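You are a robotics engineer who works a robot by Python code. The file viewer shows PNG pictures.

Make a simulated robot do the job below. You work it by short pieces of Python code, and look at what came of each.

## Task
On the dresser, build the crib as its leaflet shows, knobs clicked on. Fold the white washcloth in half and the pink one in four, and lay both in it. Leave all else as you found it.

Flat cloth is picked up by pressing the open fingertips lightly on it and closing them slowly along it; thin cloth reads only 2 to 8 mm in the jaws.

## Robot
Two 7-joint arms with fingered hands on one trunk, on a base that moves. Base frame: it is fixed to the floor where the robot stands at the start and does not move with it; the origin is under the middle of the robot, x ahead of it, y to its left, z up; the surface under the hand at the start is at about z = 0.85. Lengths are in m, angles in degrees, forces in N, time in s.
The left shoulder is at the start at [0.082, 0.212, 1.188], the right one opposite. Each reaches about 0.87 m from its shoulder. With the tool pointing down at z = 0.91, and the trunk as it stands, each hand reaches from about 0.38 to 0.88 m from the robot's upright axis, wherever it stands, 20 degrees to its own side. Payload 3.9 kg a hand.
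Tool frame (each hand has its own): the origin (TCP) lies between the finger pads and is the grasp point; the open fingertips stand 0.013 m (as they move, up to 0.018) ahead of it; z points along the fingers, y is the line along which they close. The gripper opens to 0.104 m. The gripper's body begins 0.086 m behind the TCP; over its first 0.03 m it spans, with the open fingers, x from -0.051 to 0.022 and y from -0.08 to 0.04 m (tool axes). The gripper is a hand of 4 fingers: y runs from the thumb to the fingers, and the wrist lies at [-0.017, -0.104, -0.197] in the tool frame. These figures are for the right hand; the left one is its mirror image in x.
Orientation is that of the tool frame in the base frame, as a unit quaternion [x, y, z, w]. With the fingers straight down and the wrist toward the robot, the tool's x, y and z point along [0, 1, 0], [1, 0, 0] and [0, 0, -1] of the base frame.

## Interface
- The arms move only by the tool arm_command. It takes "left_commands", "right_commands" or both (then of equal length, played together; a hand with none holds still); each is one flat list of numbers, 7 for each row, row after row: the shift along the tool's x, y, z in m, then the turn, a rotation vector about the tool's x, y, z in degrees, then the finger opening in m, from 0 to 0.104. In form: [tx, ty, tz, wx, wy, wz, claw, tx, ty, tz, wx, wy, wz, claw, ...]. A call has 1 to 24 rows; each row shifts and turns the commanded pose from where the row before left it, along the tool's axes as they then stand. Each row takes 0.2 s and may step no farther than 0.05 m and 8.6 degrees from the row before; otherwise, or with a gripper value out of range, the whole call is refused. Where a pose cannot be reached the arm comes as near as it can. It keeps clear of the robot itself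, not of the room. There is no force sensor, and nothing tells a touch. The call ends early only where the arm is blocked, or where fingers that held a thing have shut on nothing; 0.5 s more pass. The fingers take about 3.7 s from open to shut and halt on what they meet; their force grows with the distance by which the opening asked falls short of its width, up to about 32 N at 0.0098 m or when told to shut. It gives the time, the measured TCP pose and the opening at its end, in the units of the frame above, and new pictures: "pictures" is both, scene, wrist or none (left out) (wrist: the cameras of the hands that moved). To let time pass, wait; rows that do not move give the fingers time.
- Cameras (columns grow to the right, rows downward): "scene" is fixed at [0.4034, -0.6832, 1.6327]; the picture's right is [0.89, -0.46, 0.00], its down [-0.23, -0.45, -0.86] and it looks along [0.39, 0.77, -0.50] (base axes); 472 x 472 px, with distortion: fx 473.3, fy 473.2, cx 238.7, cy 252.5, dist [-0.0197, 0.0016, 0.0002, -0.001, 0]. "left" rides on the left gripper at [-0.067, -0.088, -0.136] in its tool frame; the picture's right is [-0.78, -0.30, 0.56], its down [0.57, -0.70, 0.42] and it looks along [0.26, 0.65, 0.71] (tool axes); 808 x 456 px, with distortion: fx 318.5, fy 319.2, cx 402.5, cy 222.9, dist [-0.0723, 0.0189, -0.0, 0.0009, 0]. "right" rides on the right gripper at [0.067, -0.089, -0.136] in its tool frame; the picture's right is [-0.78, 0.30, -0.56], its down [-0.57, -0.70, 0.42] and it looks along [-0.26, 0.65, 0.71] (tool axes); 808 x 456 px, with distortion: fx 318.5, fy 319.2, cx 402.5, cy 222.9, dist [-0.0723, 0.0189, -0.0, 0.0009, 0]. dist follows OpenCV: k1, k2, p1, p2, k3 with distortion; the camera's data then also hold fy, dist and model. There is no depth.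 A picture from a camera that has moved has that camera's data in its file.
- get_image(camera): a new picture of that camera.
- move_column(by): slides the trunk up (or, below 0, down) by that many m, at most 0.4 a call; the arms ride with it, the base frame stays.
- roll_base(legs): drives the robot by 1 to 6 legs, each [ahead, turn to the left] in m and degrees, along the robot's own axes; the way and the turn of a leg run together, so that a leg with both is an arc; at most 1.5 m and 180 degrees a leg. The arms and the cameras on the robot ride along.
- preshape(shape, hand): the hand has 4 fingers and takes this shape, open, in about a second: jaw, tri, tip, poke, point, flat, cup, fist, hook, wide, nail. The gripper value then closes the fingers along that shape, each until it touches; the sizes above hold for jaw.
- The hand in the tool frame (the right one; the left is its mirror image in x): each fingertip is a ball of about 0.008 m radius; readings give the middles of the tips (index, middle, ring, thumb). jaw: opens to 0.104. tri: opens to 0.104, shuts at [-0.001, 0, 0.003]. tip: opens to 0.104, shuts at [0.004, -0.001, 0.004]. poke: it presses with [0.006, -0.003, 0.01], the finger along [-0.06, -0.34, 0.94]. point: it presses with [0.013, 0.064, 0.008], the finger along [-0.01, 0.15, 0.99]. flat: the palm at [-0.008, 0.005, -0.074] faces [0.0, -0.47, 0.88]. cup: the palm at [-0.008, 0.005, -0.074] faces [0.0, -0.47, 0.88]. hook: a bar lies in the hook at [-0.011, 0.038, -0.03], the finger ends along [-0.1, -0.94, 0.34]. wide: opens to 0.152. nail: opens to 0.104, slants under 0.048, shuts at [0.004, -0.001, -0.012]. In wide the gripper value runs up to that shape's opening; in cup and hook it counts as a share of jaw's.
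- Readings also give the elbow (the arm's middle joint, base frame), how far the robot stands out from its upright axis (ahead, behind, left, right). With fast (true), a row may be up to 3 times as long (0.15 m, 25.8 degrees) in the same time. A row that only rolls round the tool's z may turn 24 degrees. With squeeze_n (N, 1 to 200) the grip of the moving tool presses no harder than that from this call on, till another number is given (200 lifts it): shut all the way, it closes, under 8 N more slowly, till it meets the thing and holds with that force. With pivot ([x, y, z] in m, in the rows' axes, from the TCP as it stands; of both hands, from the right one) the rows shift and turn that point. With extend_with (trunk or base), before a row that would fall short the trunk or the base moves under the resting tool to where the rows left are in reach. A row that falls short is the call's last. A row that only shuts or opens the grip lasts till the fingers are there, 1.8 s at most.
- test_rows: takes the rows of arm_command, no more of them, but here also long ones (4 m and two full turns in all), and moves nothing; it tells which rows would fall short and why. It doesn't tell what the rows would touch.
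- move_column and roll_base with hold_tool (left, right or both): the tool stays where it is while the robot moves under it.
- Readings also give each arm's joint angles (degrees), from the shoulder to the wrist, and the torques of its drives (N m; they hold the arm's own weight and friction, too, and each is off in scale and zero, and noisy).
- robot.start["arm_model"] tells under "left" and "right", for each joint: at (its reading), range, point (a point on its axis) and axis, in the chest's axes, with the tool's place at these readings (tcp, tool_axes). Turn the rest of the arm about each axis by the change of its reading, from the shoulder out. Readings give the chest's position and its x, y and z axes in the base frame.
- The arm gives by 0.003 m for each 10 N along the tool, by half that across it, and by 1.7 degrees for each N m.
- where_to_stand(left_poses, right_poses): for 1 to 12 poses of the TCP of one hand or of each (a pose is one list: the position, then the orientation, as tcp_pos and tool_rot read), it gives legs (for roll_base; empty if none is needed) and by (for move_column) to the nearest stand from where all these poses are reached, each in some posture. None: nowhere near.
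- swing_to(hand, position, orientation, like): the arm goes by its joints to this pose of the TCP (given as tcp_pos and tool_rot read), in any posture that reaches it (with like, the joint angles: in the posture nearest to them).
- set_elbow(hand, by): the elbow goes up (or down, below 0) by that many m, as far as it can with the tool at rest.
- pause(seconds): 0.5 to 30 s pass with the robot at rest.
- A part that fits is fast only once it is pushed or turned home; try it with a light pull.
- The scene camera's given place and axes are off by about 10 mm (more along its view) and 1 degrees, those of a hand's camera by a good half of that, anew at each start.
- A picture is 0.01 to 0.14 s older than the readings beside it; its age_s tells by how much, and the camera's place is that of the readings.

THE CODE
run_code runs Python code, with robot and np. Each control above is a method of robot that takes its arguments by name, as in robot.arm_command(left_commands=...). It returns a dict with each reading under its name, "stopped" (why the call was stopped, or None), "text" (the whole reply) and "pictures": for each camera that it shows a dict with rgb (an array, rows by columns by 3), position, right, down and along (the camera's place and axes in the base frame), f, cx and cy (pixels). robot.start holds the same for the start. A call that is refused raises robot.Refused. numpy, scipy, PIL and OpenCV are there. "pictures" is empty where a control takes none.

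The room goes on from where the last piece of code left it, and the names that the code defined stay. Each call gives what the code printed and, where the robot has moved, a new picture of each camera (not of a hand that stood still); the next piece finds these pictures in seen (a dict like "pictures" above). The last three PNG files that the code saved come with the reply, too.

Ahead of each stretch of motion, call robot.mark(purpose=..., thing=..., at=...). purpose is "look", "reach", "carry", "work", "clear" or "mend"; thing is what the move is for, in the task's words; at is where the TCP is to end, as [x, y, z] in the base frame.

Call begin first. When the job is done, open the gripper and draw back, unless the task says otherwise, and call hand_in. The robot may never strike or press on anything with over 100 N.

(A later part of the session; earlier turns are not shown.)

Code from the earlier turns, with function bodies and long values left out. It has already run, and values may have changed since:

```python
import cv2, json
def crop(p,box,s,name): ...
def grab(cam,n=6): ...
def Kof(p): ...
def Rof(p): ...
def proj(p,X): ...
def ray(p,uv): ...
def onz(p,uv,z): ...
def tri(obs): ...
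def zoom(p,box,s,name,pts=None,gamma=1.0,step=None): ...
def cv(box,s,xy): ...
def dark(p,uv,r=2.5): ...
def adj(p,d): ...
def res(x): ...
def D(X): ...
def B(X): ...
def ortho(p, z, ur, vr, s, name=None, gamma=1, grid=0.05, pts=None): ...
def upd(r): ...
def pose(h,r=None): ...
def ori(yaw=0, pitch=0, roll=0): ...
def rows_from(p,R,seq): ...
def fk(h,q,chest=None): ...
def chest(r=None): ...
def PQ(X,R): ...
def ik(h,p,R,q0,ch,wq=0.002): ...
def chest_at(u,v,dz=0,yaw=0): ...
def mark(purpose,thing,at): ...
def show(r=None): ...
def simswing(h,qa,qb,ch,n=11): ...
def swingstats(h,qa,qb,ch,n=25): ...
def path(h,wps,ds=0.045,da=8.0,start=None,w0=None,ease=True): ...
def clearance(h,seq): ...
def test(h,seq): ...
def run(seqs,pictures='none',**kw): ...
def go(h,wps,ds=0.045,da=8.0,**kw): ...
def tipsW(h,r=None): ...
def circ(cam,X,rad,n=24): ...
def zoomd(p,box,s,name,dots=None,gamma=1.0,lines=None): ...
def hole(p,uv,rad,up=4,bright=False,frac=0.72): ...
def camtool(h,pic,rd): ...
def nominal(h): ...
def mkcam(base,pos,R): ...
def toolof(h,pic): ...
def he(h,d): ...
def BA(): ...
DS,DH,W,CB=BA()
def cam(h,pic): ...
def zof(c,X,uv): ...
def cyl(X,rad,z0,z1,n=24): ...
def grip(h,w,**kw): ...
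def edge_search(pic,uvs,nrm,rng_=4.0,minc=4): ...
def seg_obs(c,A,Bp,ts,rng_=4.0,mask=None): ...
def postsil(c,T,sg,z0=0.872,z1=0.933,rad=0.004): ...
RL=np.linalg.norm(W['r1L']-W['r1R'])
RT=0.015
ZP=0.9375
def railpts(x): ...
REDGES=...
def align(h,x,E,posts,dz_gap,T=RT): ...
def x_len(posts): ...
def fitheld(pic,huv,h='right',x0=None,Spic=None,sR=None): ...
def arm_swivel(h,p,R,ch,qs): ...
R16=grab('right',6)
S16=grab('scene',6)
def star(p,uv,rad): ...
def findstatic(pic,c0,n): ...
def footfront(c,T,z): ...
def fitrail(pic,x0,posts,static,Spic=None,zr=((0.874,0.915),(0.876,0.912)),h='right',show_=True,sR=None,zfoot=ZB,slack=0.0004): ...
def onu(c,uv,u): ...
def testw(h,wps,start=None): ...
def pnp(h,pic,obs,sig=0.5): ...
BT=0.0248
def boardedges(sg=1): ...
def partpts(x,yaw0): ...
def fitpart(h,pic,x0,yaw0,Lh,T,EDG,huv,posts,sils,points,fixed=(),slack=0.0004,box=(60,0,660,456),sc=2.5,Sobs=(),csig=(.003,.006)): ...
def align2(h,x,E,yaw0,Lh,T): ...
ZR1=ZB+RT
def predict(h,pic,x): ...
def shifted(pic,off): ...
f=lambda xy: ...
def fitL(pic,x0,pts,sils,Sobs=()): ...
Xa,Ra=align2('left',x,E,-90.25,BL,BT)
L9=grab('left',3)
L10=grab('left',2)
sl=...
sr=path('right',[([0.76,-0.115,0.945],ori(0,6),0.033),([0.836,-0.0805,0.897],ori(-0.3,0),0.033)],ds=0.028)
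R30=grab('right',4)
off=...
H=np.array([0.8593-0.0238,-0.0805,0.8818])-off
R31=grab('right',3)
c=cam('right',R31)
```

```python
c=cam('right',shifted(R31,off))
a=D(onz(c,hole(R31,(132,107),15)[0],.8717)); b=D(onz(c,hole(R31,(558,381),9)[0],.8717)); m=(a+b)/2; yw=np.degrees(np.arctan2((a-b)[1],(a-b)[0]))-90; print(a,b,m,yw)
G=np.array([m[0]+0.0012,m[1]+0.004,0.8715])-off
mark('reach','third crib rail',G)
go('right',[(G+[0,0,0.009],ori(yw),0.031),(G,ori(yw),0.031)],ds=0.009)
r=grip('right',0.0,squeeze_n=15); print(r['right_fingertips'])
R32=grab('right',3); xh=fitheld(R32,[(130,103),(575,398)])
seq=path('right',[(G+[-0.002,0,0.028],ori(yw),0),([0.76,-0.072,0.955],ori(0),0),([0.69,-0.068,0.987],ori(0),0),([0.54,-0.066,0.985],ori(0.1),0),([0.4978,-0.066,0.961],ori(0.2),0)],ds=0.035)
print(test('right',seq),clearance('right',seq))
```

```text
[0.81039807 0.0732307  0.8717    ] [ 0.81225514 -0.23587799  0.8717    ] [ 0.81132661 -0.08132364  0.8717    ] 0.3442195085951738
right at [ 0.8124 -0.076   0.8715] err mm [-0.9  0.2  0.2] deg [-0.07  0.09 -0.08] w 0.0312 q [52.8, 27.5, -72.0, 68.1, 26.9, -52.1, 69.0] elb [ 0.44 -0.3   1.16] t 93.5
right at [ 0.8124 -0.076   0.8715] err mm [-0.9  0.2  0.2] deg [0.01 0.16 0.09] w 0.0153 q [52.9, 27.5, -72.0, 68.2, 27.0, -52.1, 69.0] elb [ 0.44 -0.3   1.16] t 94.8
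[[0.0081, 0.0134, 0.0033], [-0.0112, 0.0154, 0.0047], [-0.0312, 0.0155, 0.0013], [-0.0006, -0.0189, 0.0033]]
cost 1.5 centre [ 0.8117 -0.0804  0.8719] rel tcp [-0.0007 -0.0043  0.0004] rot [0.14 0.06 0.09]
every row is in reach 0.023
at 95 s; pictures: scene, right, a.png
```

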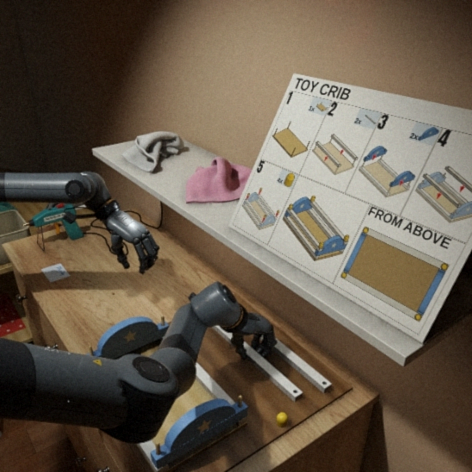

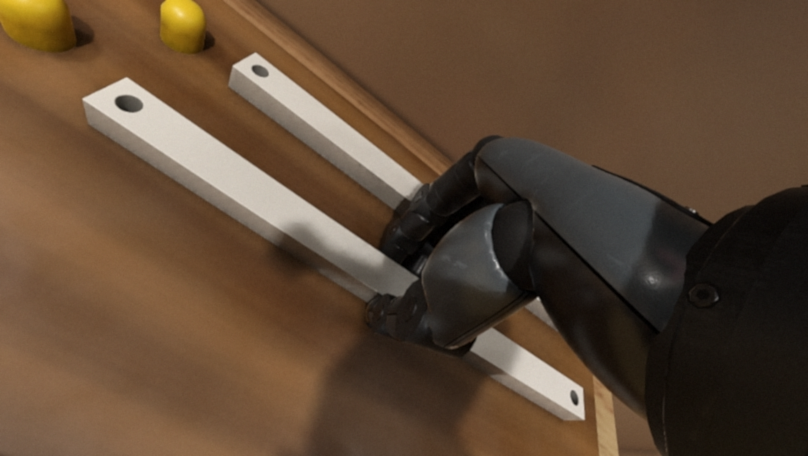

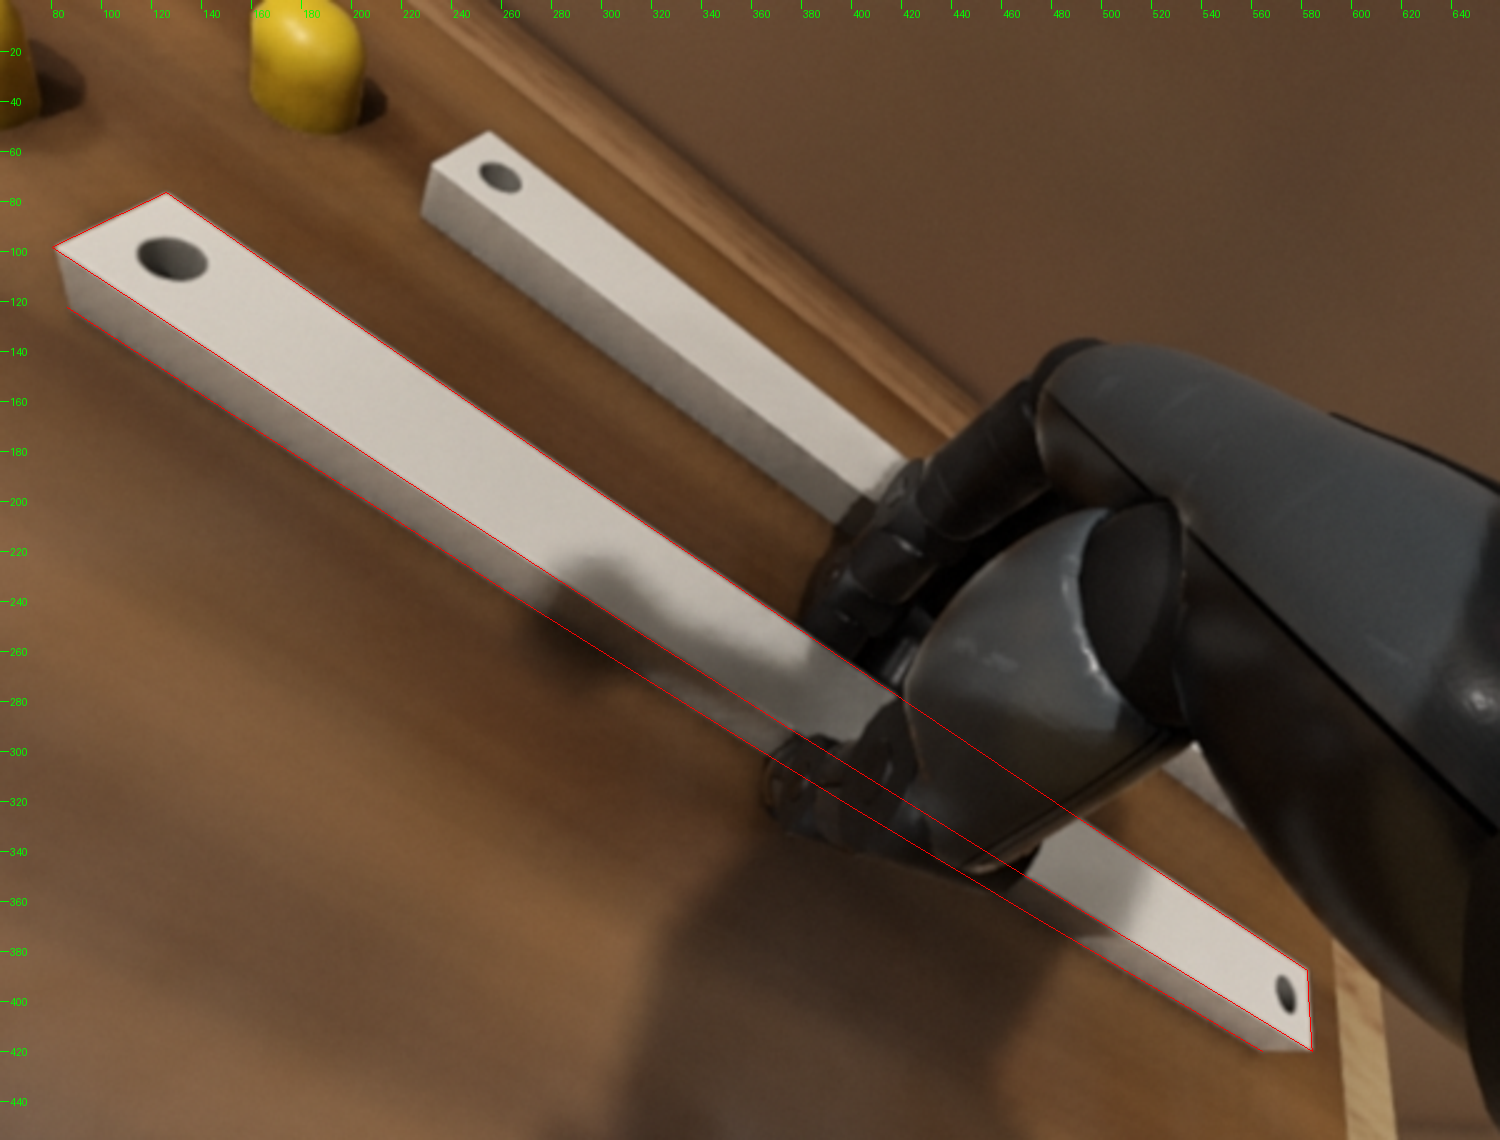

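```python
mark('carry','third crib rail',[0.4978,-0.066,0.925])
run({'right':seq})
R33=grab('right',6); S33=grab('scene',6); c=cam('right',R33)
zoomd(c,(60,0,660,456),2.5,'a.png',dots=proj(c,[np.r_[W[n][:2],z] for n in ('tNR','tFR','tNL','tFL') for z in (ZR1+BT,ZP)]+[W['r4L']]),gamma=.7)
```

```text
right at [ 0.4973 -0.066   0.9616] err mm [-0.5 -0.   0.6] deg [-0.07  0.09 -0.02] w 0.015 q [33.2, 51.4, -80.1, 140.2, 2.5, -92.1, 92.6] elb [ 0.35 -0.43  1.14] t 97.6
at 98 s; pictures: scene, right, a.png
```

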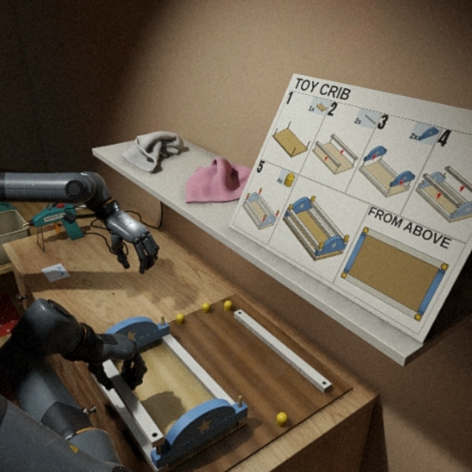

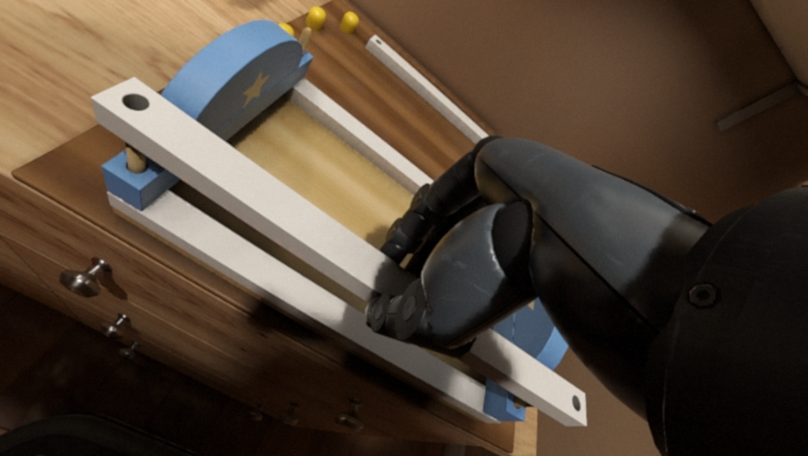

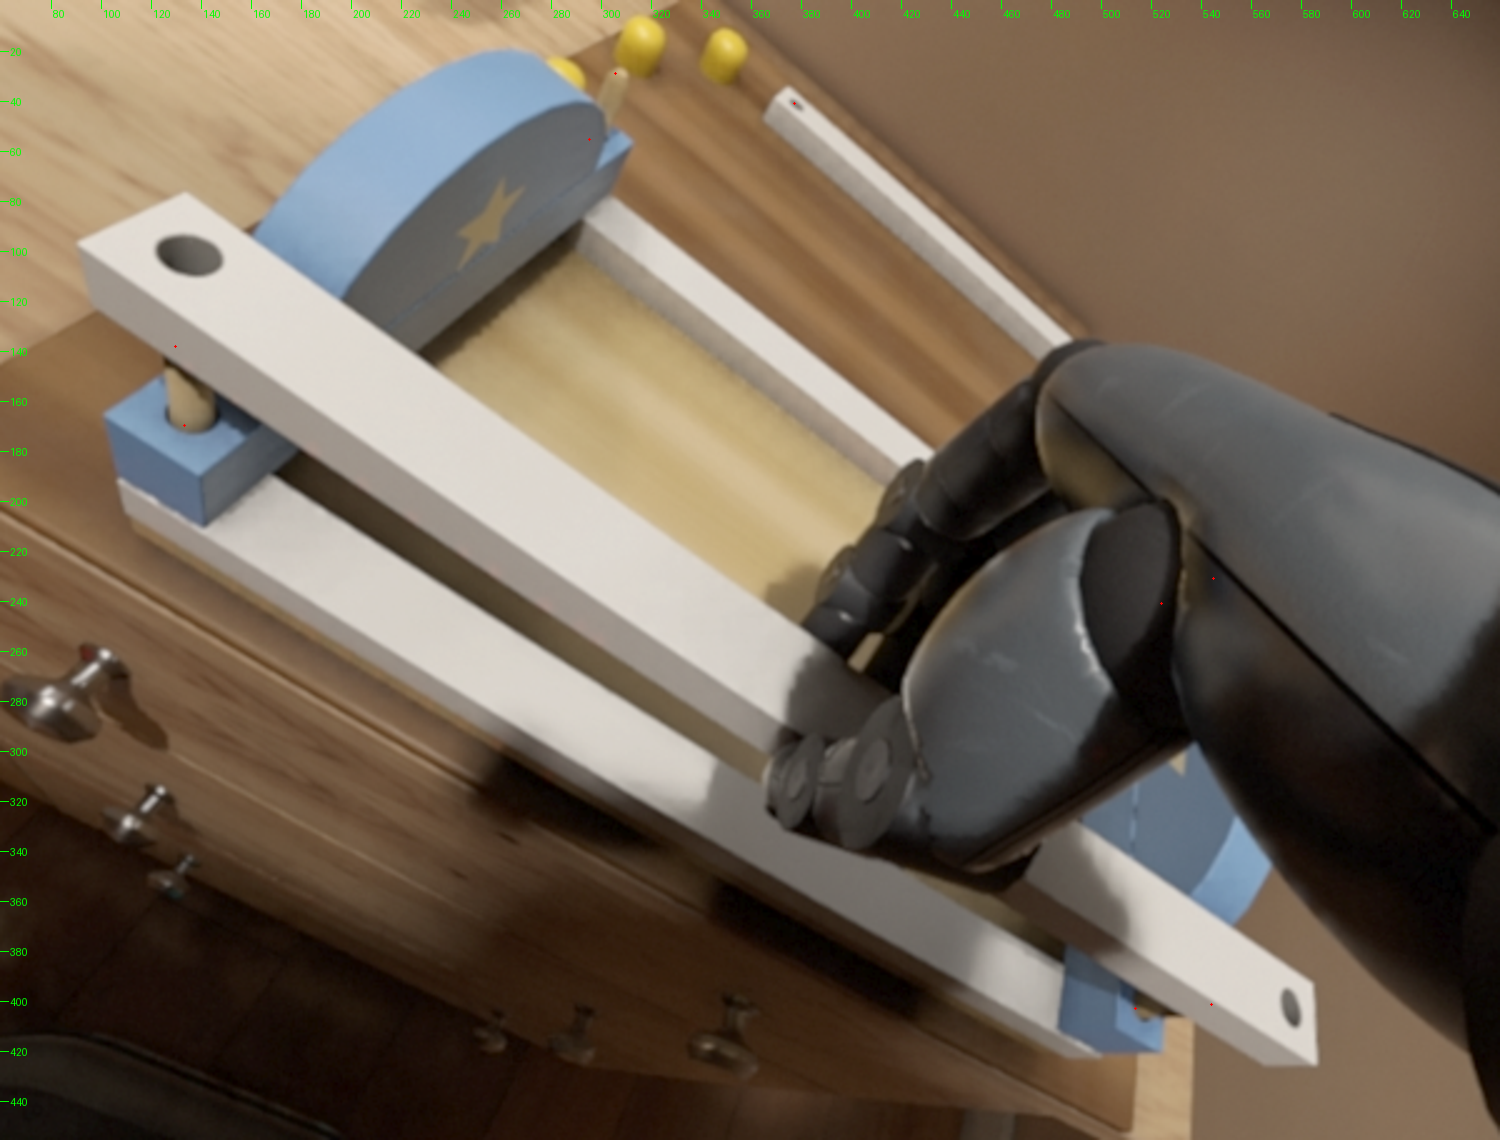

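```python
def match(p1,uv1,p2,uv2,r=9,s=6):
    g1=p1['rgb'].astype(np.float32); g2=p2['rgb'].astype(np.float32); up=4
    T=cv2.resize(cv2.getRectSubPix(g1,(2*r+1,2*r+1),tuple(map(float,uv1))),None,fx=up,fy=up,interpolation=cv2.INTER_CUBIC)
    I=cv2.resize(cv2.getRectSubPix(g2,(2*(r+s)+1,2*(r+s)+1),tuple(map(float,uv2))),None,fx=up,fy=up,interpolation=cv2.INTER_CUBIC)
    m=cv2.matchTemplate(I,T,cv2.TM_CCOEFF_NORMED); _,q,_,loc=cv2.minMaxLoc(m); return np.array(uv2)+np.array(loc)/up-s,q
x16,_=fitrail(R16,np.r_[0.4951,-0.0694,0.9608,0,0,np.radians(-0.26)],['tNL','tNR'],['r4L','bBL','sA'],S16,show_=False)
c16=adj(cam('right',R16),x16[6:12]); c=cam('right',R33)
LM=[]
for uv,kind,val in (((16,177),'z',0.8565),((80,282),'u',0.445),((102,265),'u',0.468),((316,19),'z',0.868),((377,42),'z',0.8717),((535,445),'z',0.851),((112,330),'u',0.445),((349,419),'u',0.445)):
    X=onz(c16,uv,val) if kind=='z' else B(onu(c16,uv,val)); u2,q=match(R16,uv,R33,proj(c,X)[0]); print(uv,(u2-proj(c,X)[0]).round(1),round(q,2))
    if q>0.85: LM.append((X,u2,0.5))
ZL=ZR1+BT
REDG2={k:(A,Bp,np.r_[np.linspace(0.02,0.38,12),np.linspace(0.8,0.98,7)] if k in('nt','ft','nb') else np.linspace(.2,.8,4)) for k,(A,Bp) in REDGES.items()}
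huv=[hole(R33,(135,101),16)[0],hole(R33,(576,402),10)[0]]
cs=cam('scene',S33); sR=dark(S33,(155,435),3)
x,E=fitpart('right',R33,np.r_[0.4951,-0.0694,0.9608,0,0,np.radians(-1.5)],0,RL,RT,REDG2,huv,['tNL','tNR'],{'tNL':(0.912,0.924)},LM+[('tFL',cv((60,0),2.5,(619,72)),0.8),(np.r_[W['tNL'][:2],ZL],cv((60,0),2.5,(191,414)),2.0)],Sobs=[(cs,[0,-RL/2,0],sR,0.25)])
zoomd(S33,(130,410,190,472),10,'c.png',dots=[sR,proj(cs,partpts(x,0)([0,-RL/2,0]))[0],proj(cs,W['tNR'])[0]])
```

```text
cost 8.7 n 120 camcorr [-1.8  0.8 -0.5] [-0.01 -0.23 -0.01] rail rot [-0.27  0.49 -0.35] postshift [ 0.4  0.1  0.  -0.2]
{'r4L': array([0.1, 0.2]), 'bBL': array([ 0., -0.]), 'sA': array([ 0.2, -0.1])} feet [[np.float64(0.2)], [np.float64(0.3)]]
hole-post mm tNL [-1.95  1.03  7.92]
hole-post mm tNR [-2.09  1.22  9.38]
scene res [-0.09  0.2 ]
(16, 177) [ 2.  -2.5] 0.99
(80, 282) [ 2.2 -2.5] 0.99
(102, 265) [ 1.2 -1.8] 0.99
(316, 19) [1. 0.] 1.0
(377, 42) [0.5 0.2] 0.74
(535, 445) [-6.  -2.8] -0.42
(112, 330) [ 0.2 -1.2] 0.99
(349, 419) [ 4.  -0.5] 0.54
cost 6.3 n 112 camcorr [-1.9  0.7 -0.9] [-0.13 -0.17  0.09] part rot [-0.49  0.03 -1.24] postshift [ 0.2 -0.1  0.   0. ] sd [0.4 0.5 0.7]
pts [[0.4, 0.0], [-0.5, 0.2], [-0.0, -0.1], [0.0, -0.1], [0.1, -0.1], [0.4, 0.2], [0.0, 2.3]]
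hole-post mm tNL [ 1.92 -0.33  7.49]
hole-post mm tNR [-3.18 -0.4  10.12]
at 98 s; pictures: a.png, b.png, c.png
```

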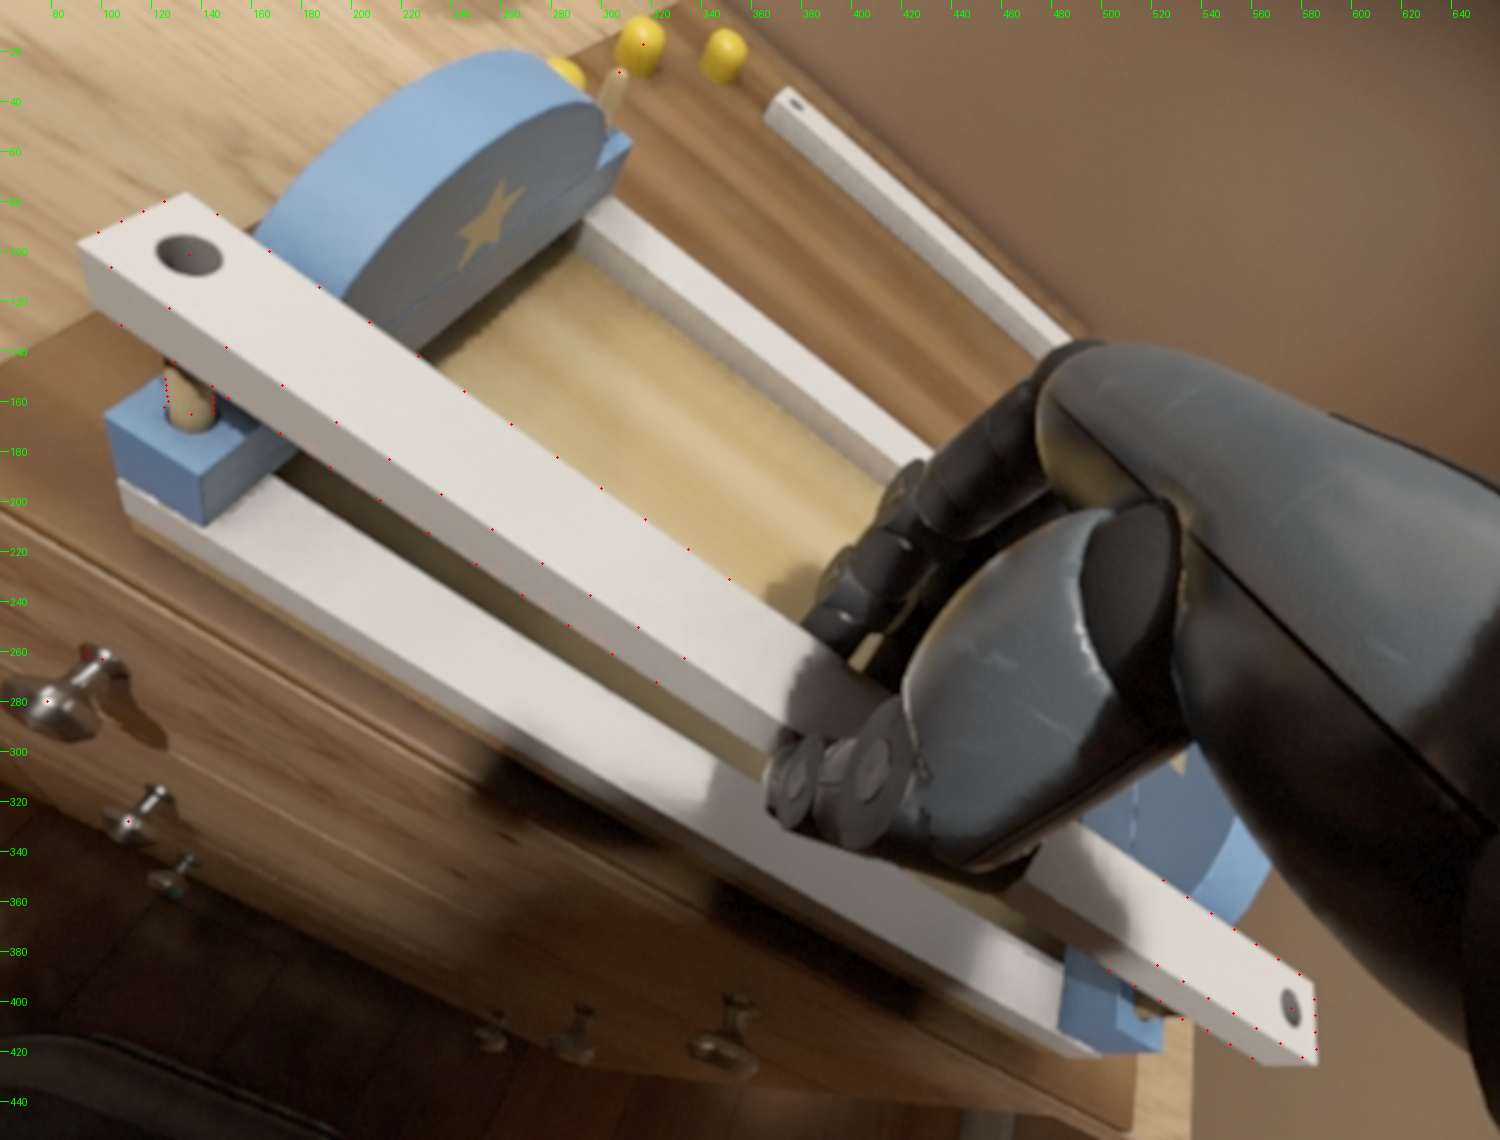

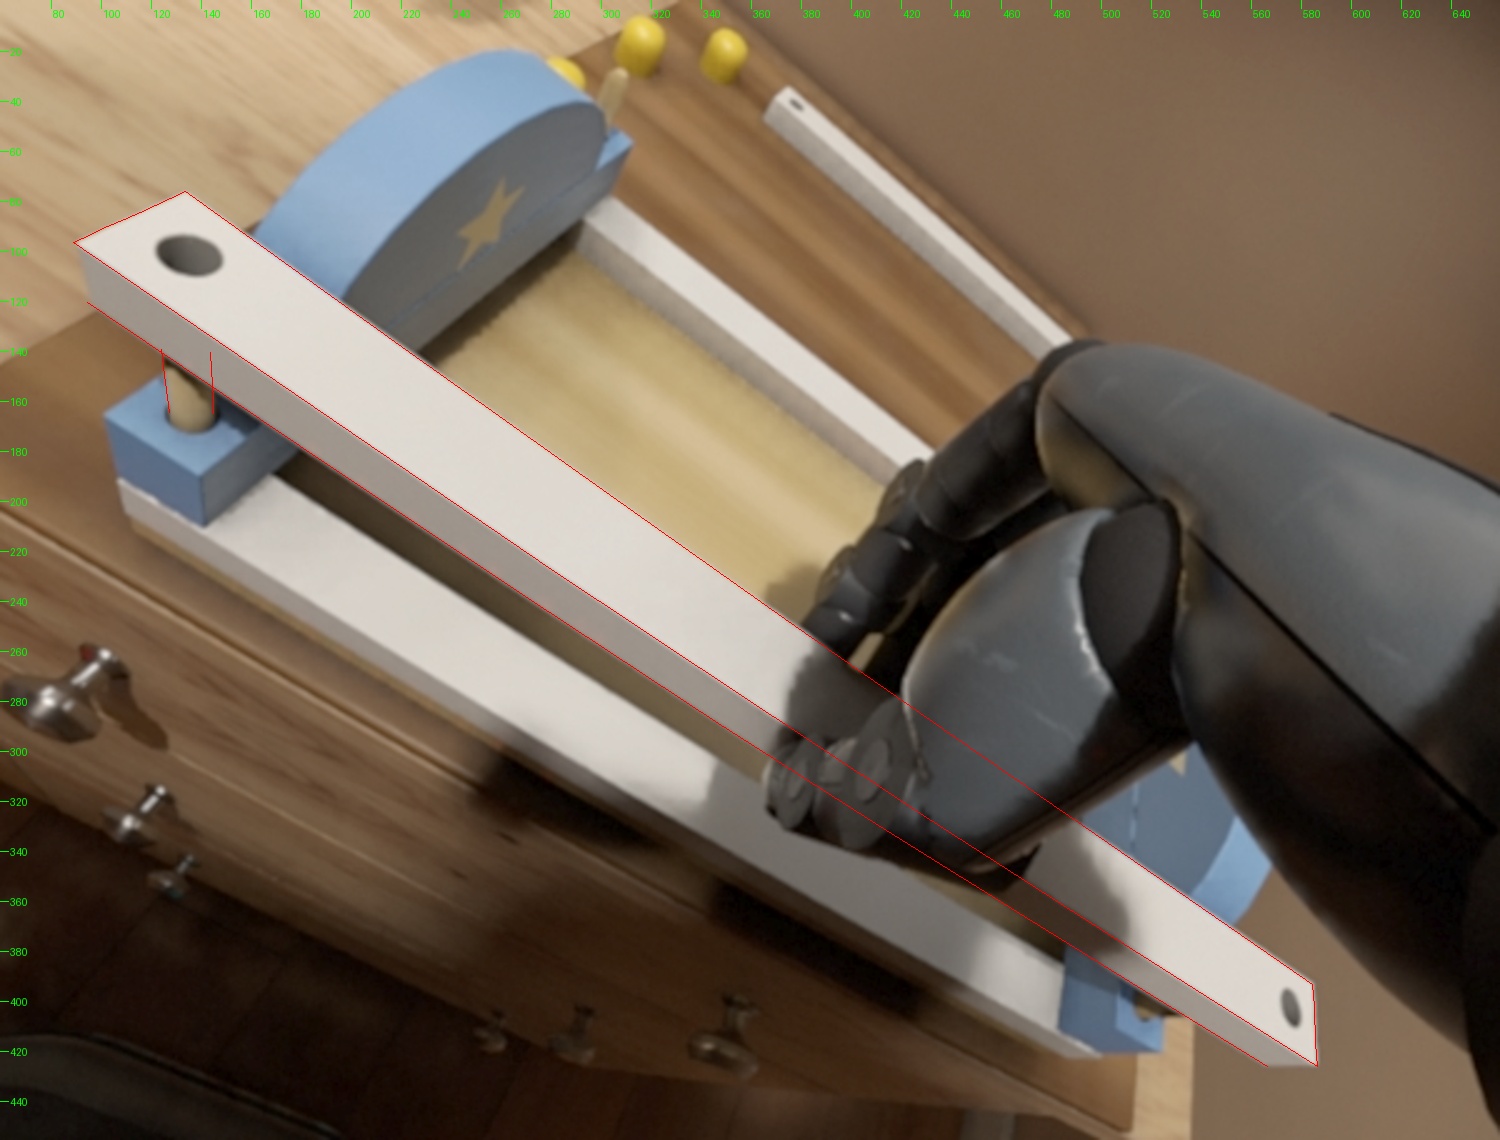

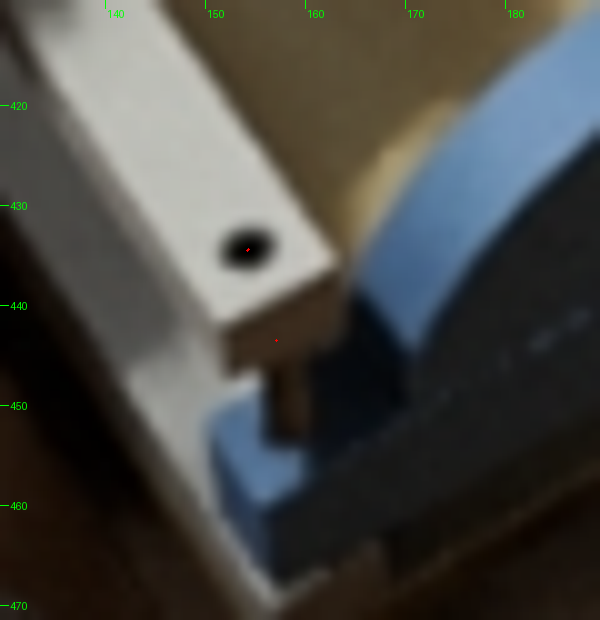

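```python
Xa,Ra=align2('right',x,E,0,RL,RT); print(Xa)
go('right',[(Xa+[0,0,0.004],Ra,0),(Xa+[0,0,-0.012],Ra,0)],ds=0.004)
R34=grab('right',3); zoom(R34,(60,50,640,456),2.2,'a.png')
```

```text
[ 0.49836281 -0.06570389  0.9522297 ]
right at [ 0.4982 -0.0659  0.9398] err mm [-0.2 -0.2 -0.4] deg [-0.18 -0.16 -0.07] w 0.0159 q [31.7, 51.5, -81.7, 137.3, -0.4, -88.0, 92.8] elb [ 0.34 -0.43  1.14] t 99.2
at 99 s; pictures: scene, right, a.png
```

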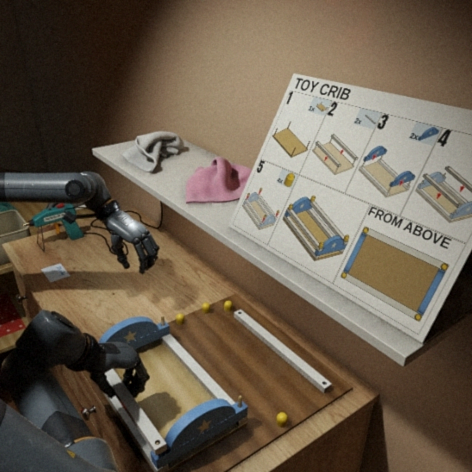

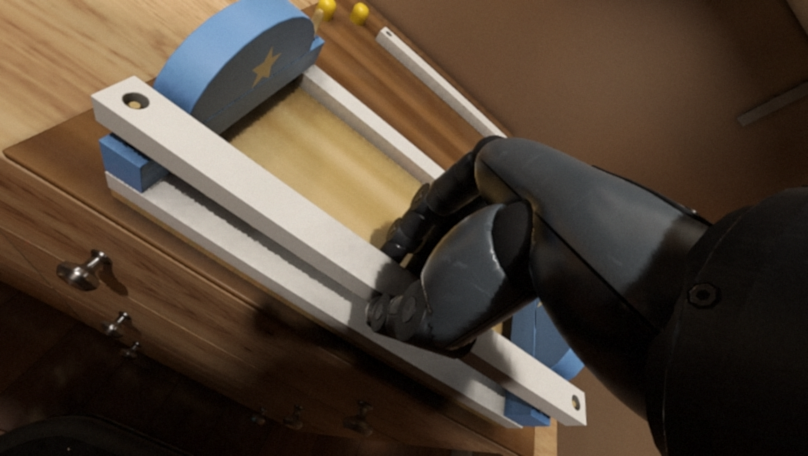

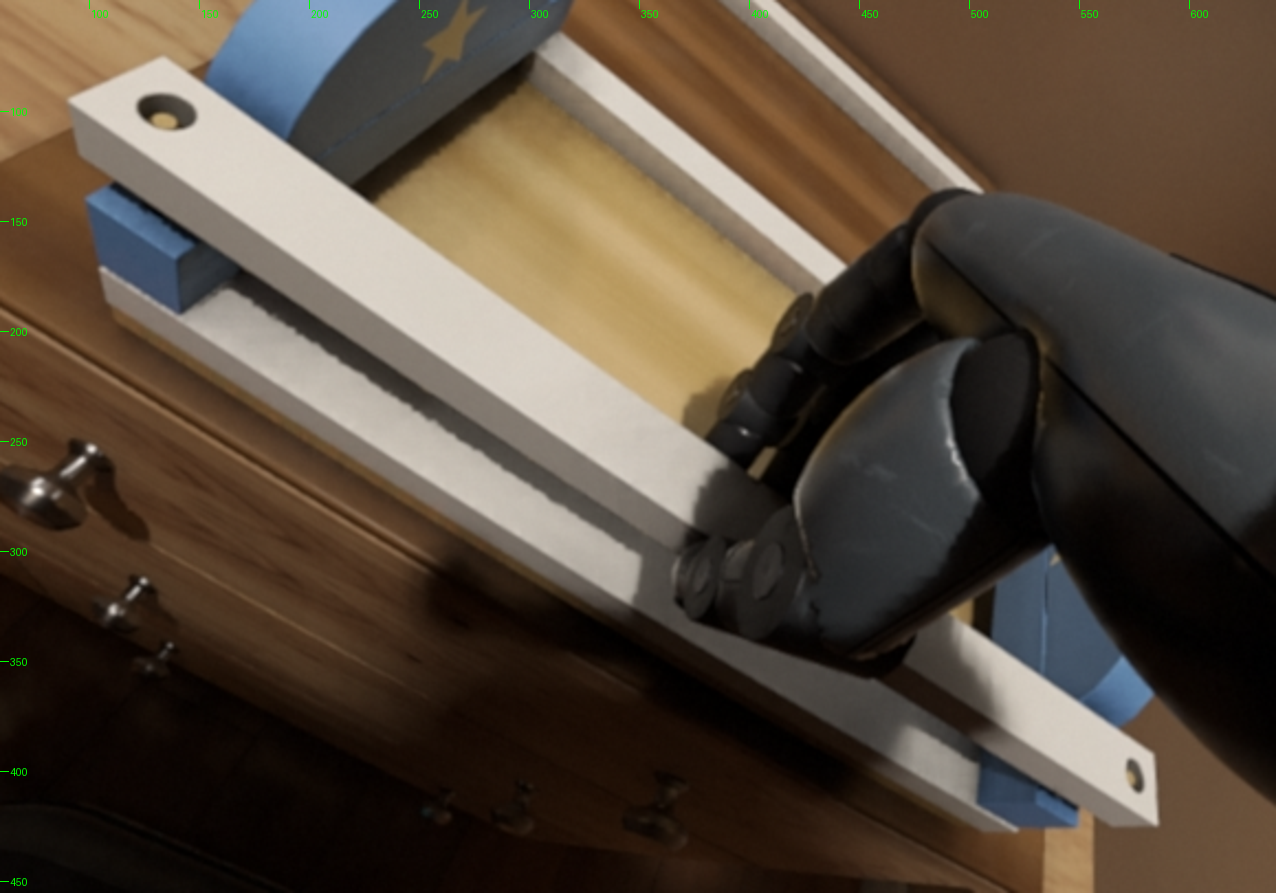

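```python
go('right',[(Xa+[0,0,-0.0277],Ra,0)],ds=0.008)
mark('clear','third crib rail',Xa+[0,0,0.005])
grip('right',0.033)
R35=grab('right',3); zoom(R35,(60,20,640,456),1.6,'b.png')
mark('reach','fourth crib rail',[0.8817,-0.096,0.8713])
seq=path('right',[(Xa+[0.001,0,0.0],ori(0.3),0.033),([0.60,-0.075,0.962],ori(0,3),0.033),([0.78,-0.09,0.925],ori(0,5),0.033),([0.8815,-0.096,0.895],ori(-0.26,1),0.032)],ds=0.042)
print(test('right',seq),clearance('right',seq)); run({'right':seq})
R36=grab('right',4); c=cam('right',R36)
zoomd(c,(0,0,808,456),1.6,'a.png',dots=proj(c,[W[n] for n in ('r4L','r4R','k2','k3')]),gamma=.7)
```

```text
right at [ 0.4982 -0.0659  0.9276] err mm [-0.2 -0.2  3.1] deg [-0.03 -0.33 -0.07] w 0.0162 q [30.8, 51.1, -82.5, 135.4, -2.1, -86.3, 93.3] elb [ 0.33 -0.43  1.14] t 100.0
right at [ 0.4985 -0.0658  0.9249] err mm [ 0.1 -0.1  0.4] deg [-0.02 -0.17 -0.07] w 0.0318 q [30.7, 51.1, -82.6, 135.1, -2.1, -86.1, 93.3] elb [ 0.33 -0.43  1.14] t 101.2
every row is in reach 0.042
right at [ 0.8807 -0.0954  0.8946] err mm [-0.8  0.6 -0.4] deg [-0.07  0.19 -0.21] w 0.0321 q [62.6, 20.7, -75.7, 47.4, 40.4, -43.6, 59.9] elb [ 0.47 -0.26  1.19] t 104.7
at 105 s; pictures: scene, right, b.png, a.png
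```

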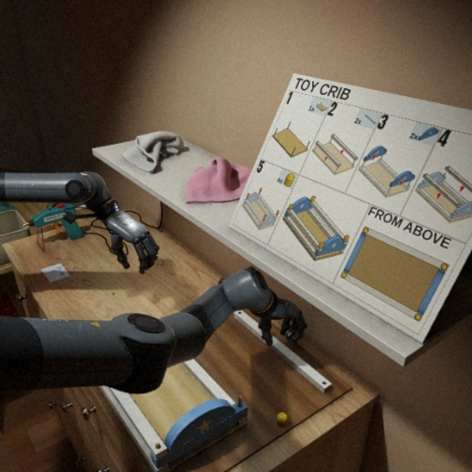

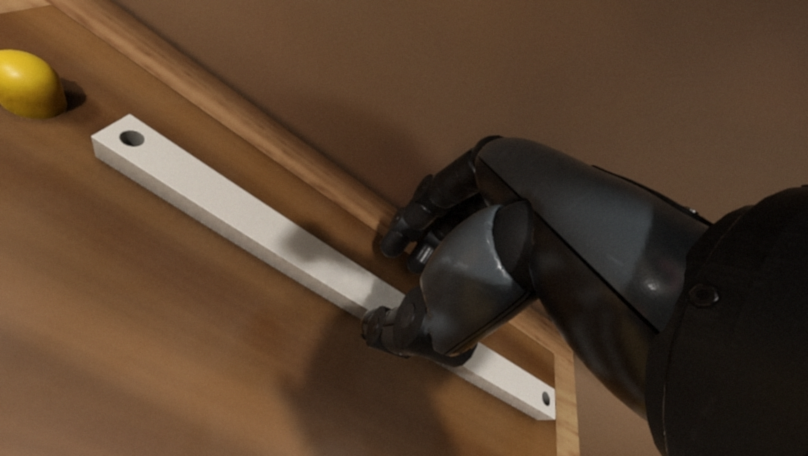

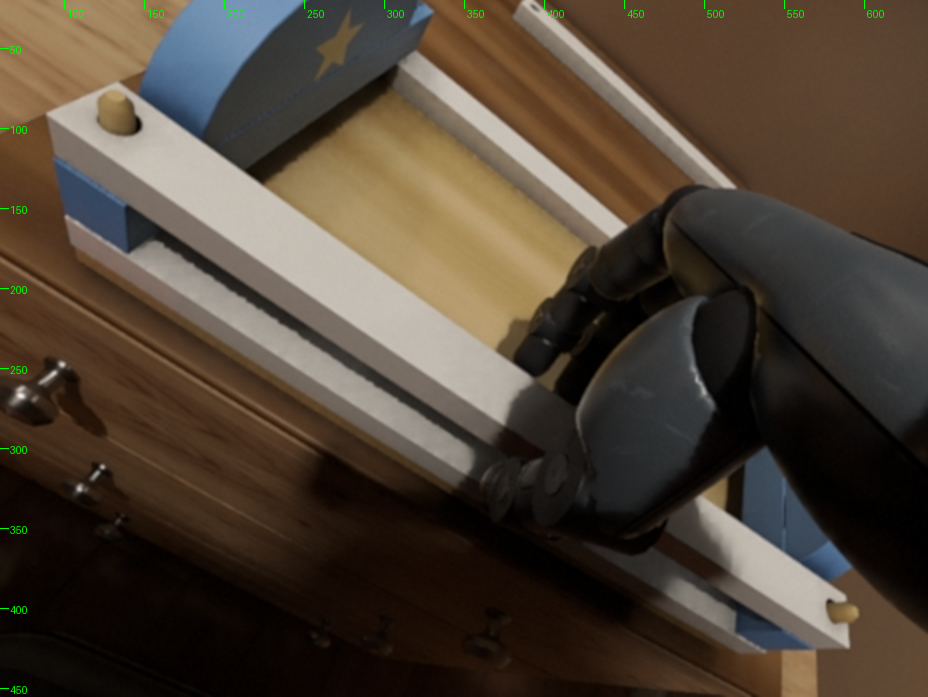

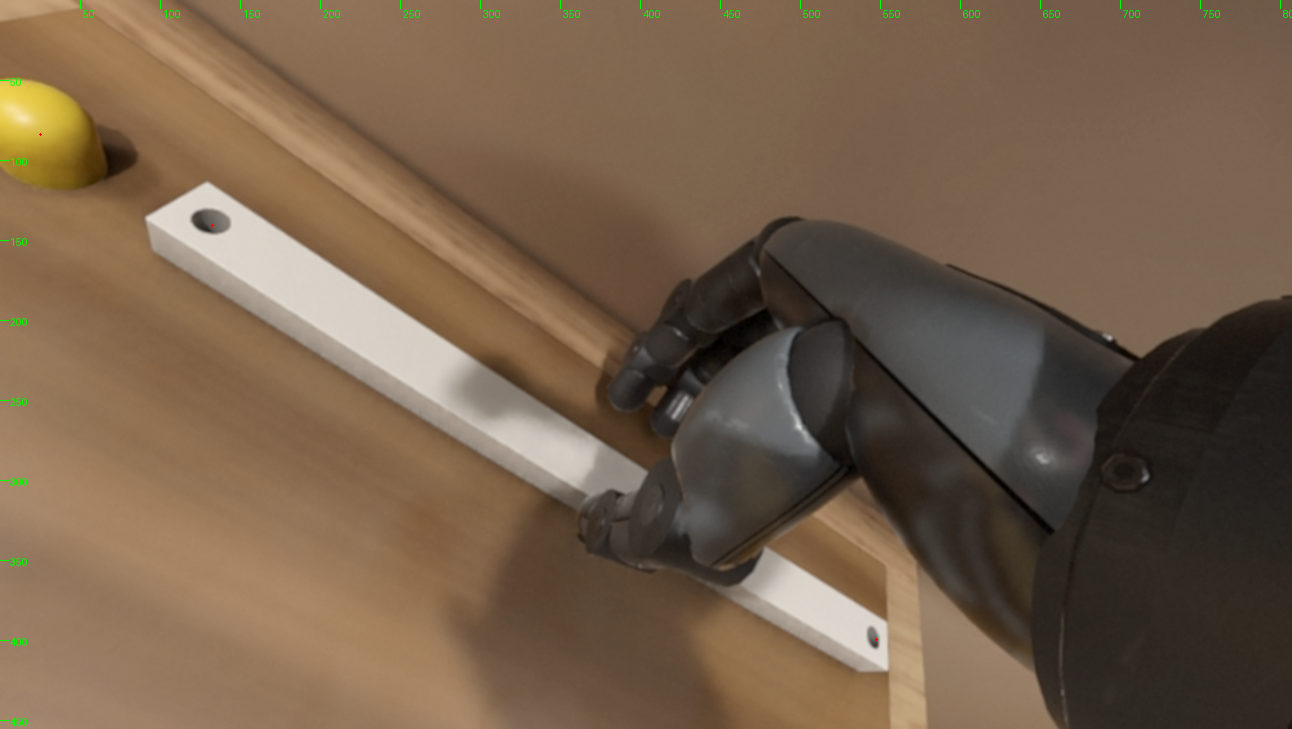

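```python
off,_=pnp('right',R36,{n:hole(R36,hole(R36,uv,r_)[0],r_)[0] for n,uv,r_ in (('r4L',(131,138),15),('r4R',(545,398),9))})
G=np.array([0.8797+0.0014,-0.101+0.004,0.8715])-off
go('right',[(G,ori(-0.26),0.031)],ds=0.012)
r=grip('right',0.0,squeeze_n=15); print(r['right_fingertips'])
mark('carry','fourth crib rail',[0.6755,-0.066,0.928])
seq=path('right',[(G+[-0.004,0,0.022],ori(-0.26),0),([0.80,-0.085,0.925],ori(0),0),([0.73,-0.07,0.958],ori(0.3),0),([0.6755,-0.066,0.961],ori(0.4),0)],ds=0.033)
print(test('right',seq),clearance('right',seq))
R37=grab('right',2); xh=fitheld(R37,[(130,103),(575,398)])
```

```text
true-told at TCP (dresser mm) [-0.4 -1.1  0.1] deg [-0.15  0.02  0.12] res [-0.  0.  0. -0.]
right at [ 0.8809 -0.0949  0.871 ] err mm [-0.6  1.  -0.4] deg [-0.16  0.01 -0.04] w 0.0306 q [62.4, 15.8, -76.5, 38.8, 42.7, -40.0, 56.8] elb [ 0.47 -0.23  1.18] t 105.5
right at [ 0.8813 -0.0961  0.8708] err mm [-0.2 -0.2 -0.6] deg [ 0.    0.   -0.04] w 0.0156 q [62.3, 16.0, -76.4, 39.0, 42.7, -40.0, 56.7] elb [ 0.47 -0.23  1.18] t 107.4
[[0.0083, 0.0135, 0.0041], [-0.0116, 0.0133, 0.0028], [-0.0313, 0.0132, -0.0002], [0.0004, -0.0188, 0.0031]]
every row is in reach 0.025
cost 1.5 centre [ 0.879  -0.1014  0.8718] rel tcp [-0.0023 -0.0054  0.001 ] rot [ 0.2  -0.01 -1.41]
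at 107 s; pictures: scene, right, a.png
```

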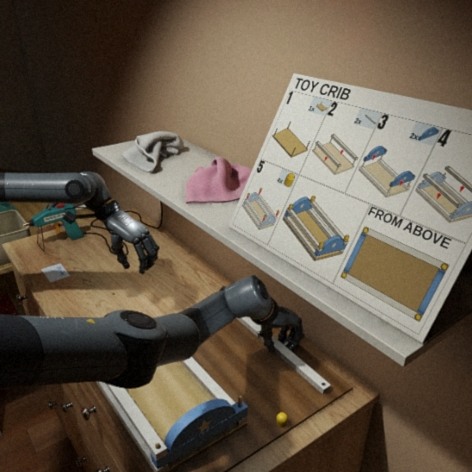

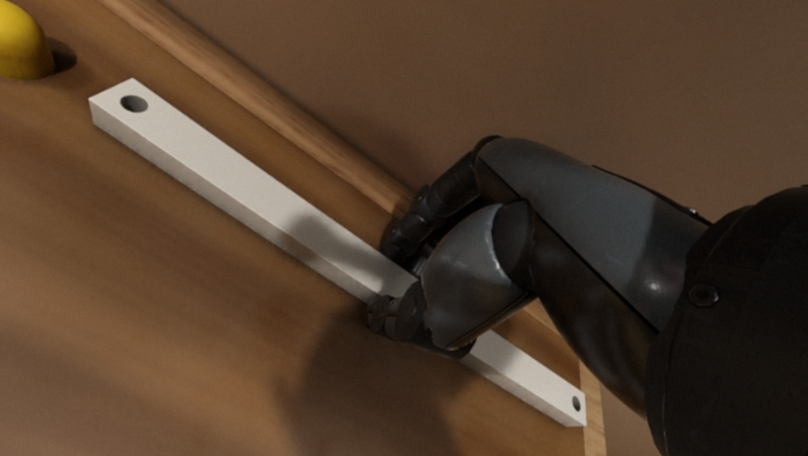

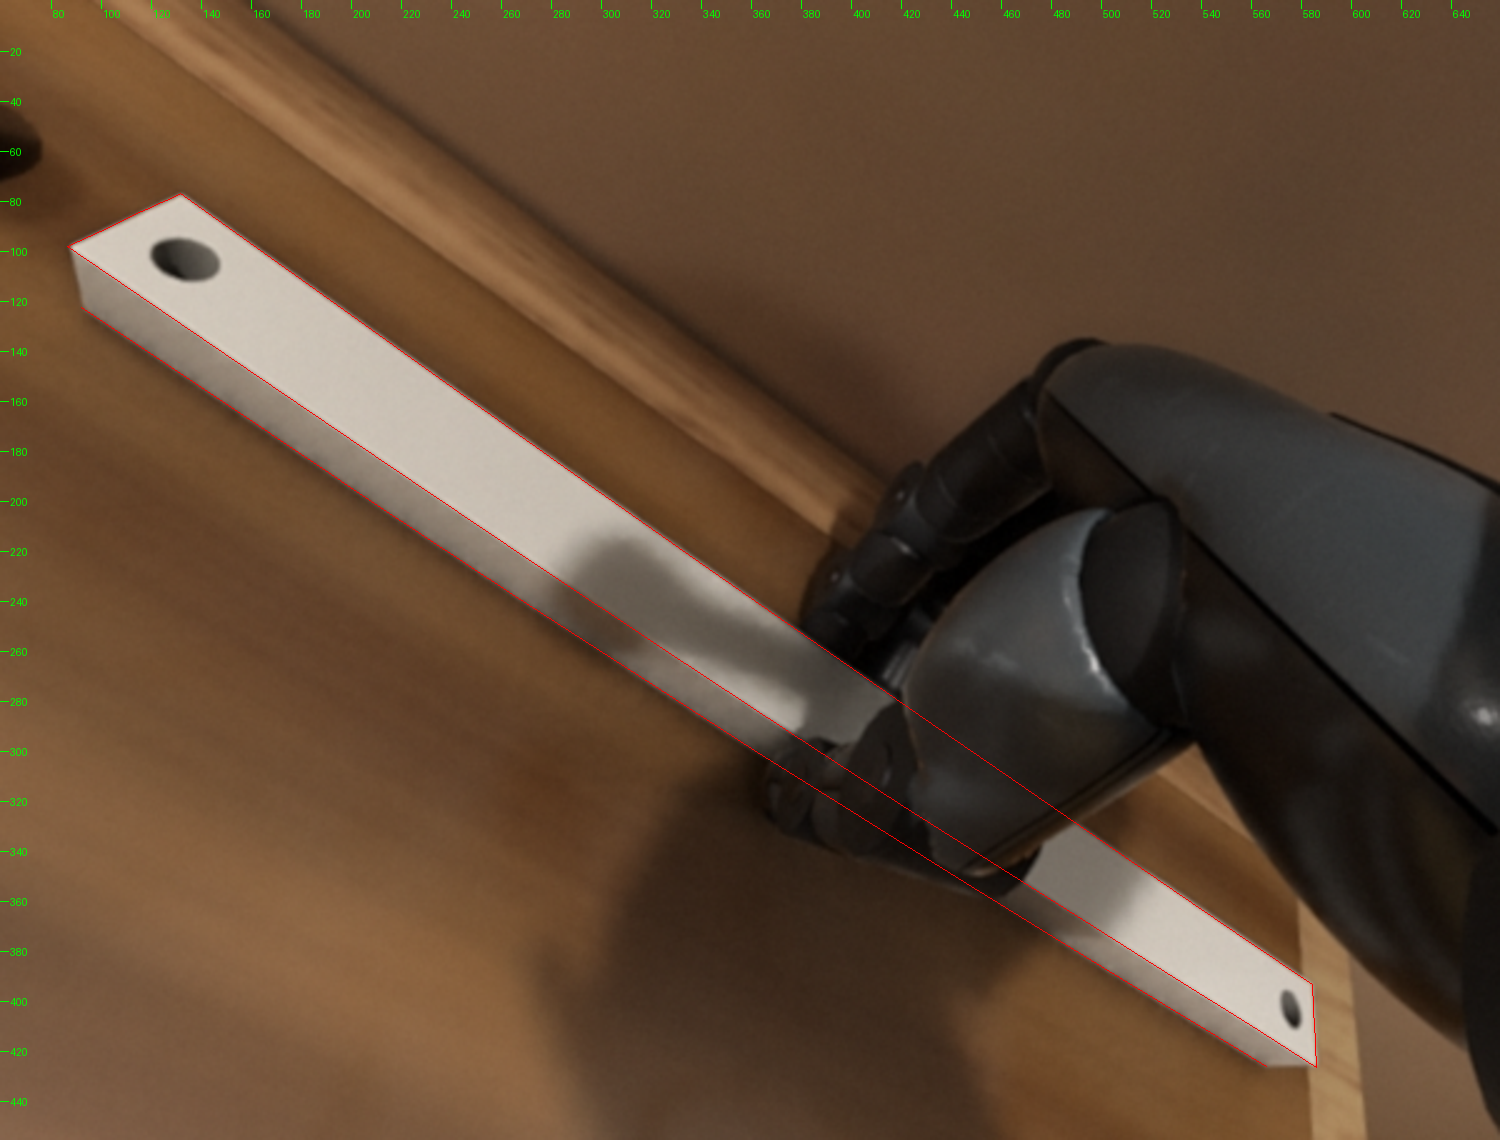

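```python
seq=path('right',[(G+[-0.004,0,0.022],ori(-0.26),0),([0.80,-0.085,0.922],ori(0.3),0),([0.73,-0.069,0.957],ori(0.8),0),([0.6762,-0.0645,0.9605],ori(1.0),0)],ds=0.033)
run({'right':seq})
R38=grab('right',6); S38=grab('scene',6); L38=grab('left',6); c=cam('right',R38)
zoomd(c,(60,0,660,456),2.5,'a.png',dots=proj(c,[np.r_[W[n][:2],z] for n in ('tFR','tFL') for z in (ZL+0.002,ZP)]+[W['k2'],W['k3']]),gamma=.7)
zoom(S38,(140,290,270,430),8,'b.png',gamma=.7)
```

```text
right at [ 0.6755 -0.0644  0.9606] err mm [-0.7  0.1  0.1] deg [ 0.16 -0.01 -0.16] w 0.0156 q [49.5, 46.9, -73.1, 113.0, 23.2, -73.8, 82.9] elb [ 0.41 -0.39  1.19] t 110.1
at 110 s; pictures: scene, right, a.png, b.png
```

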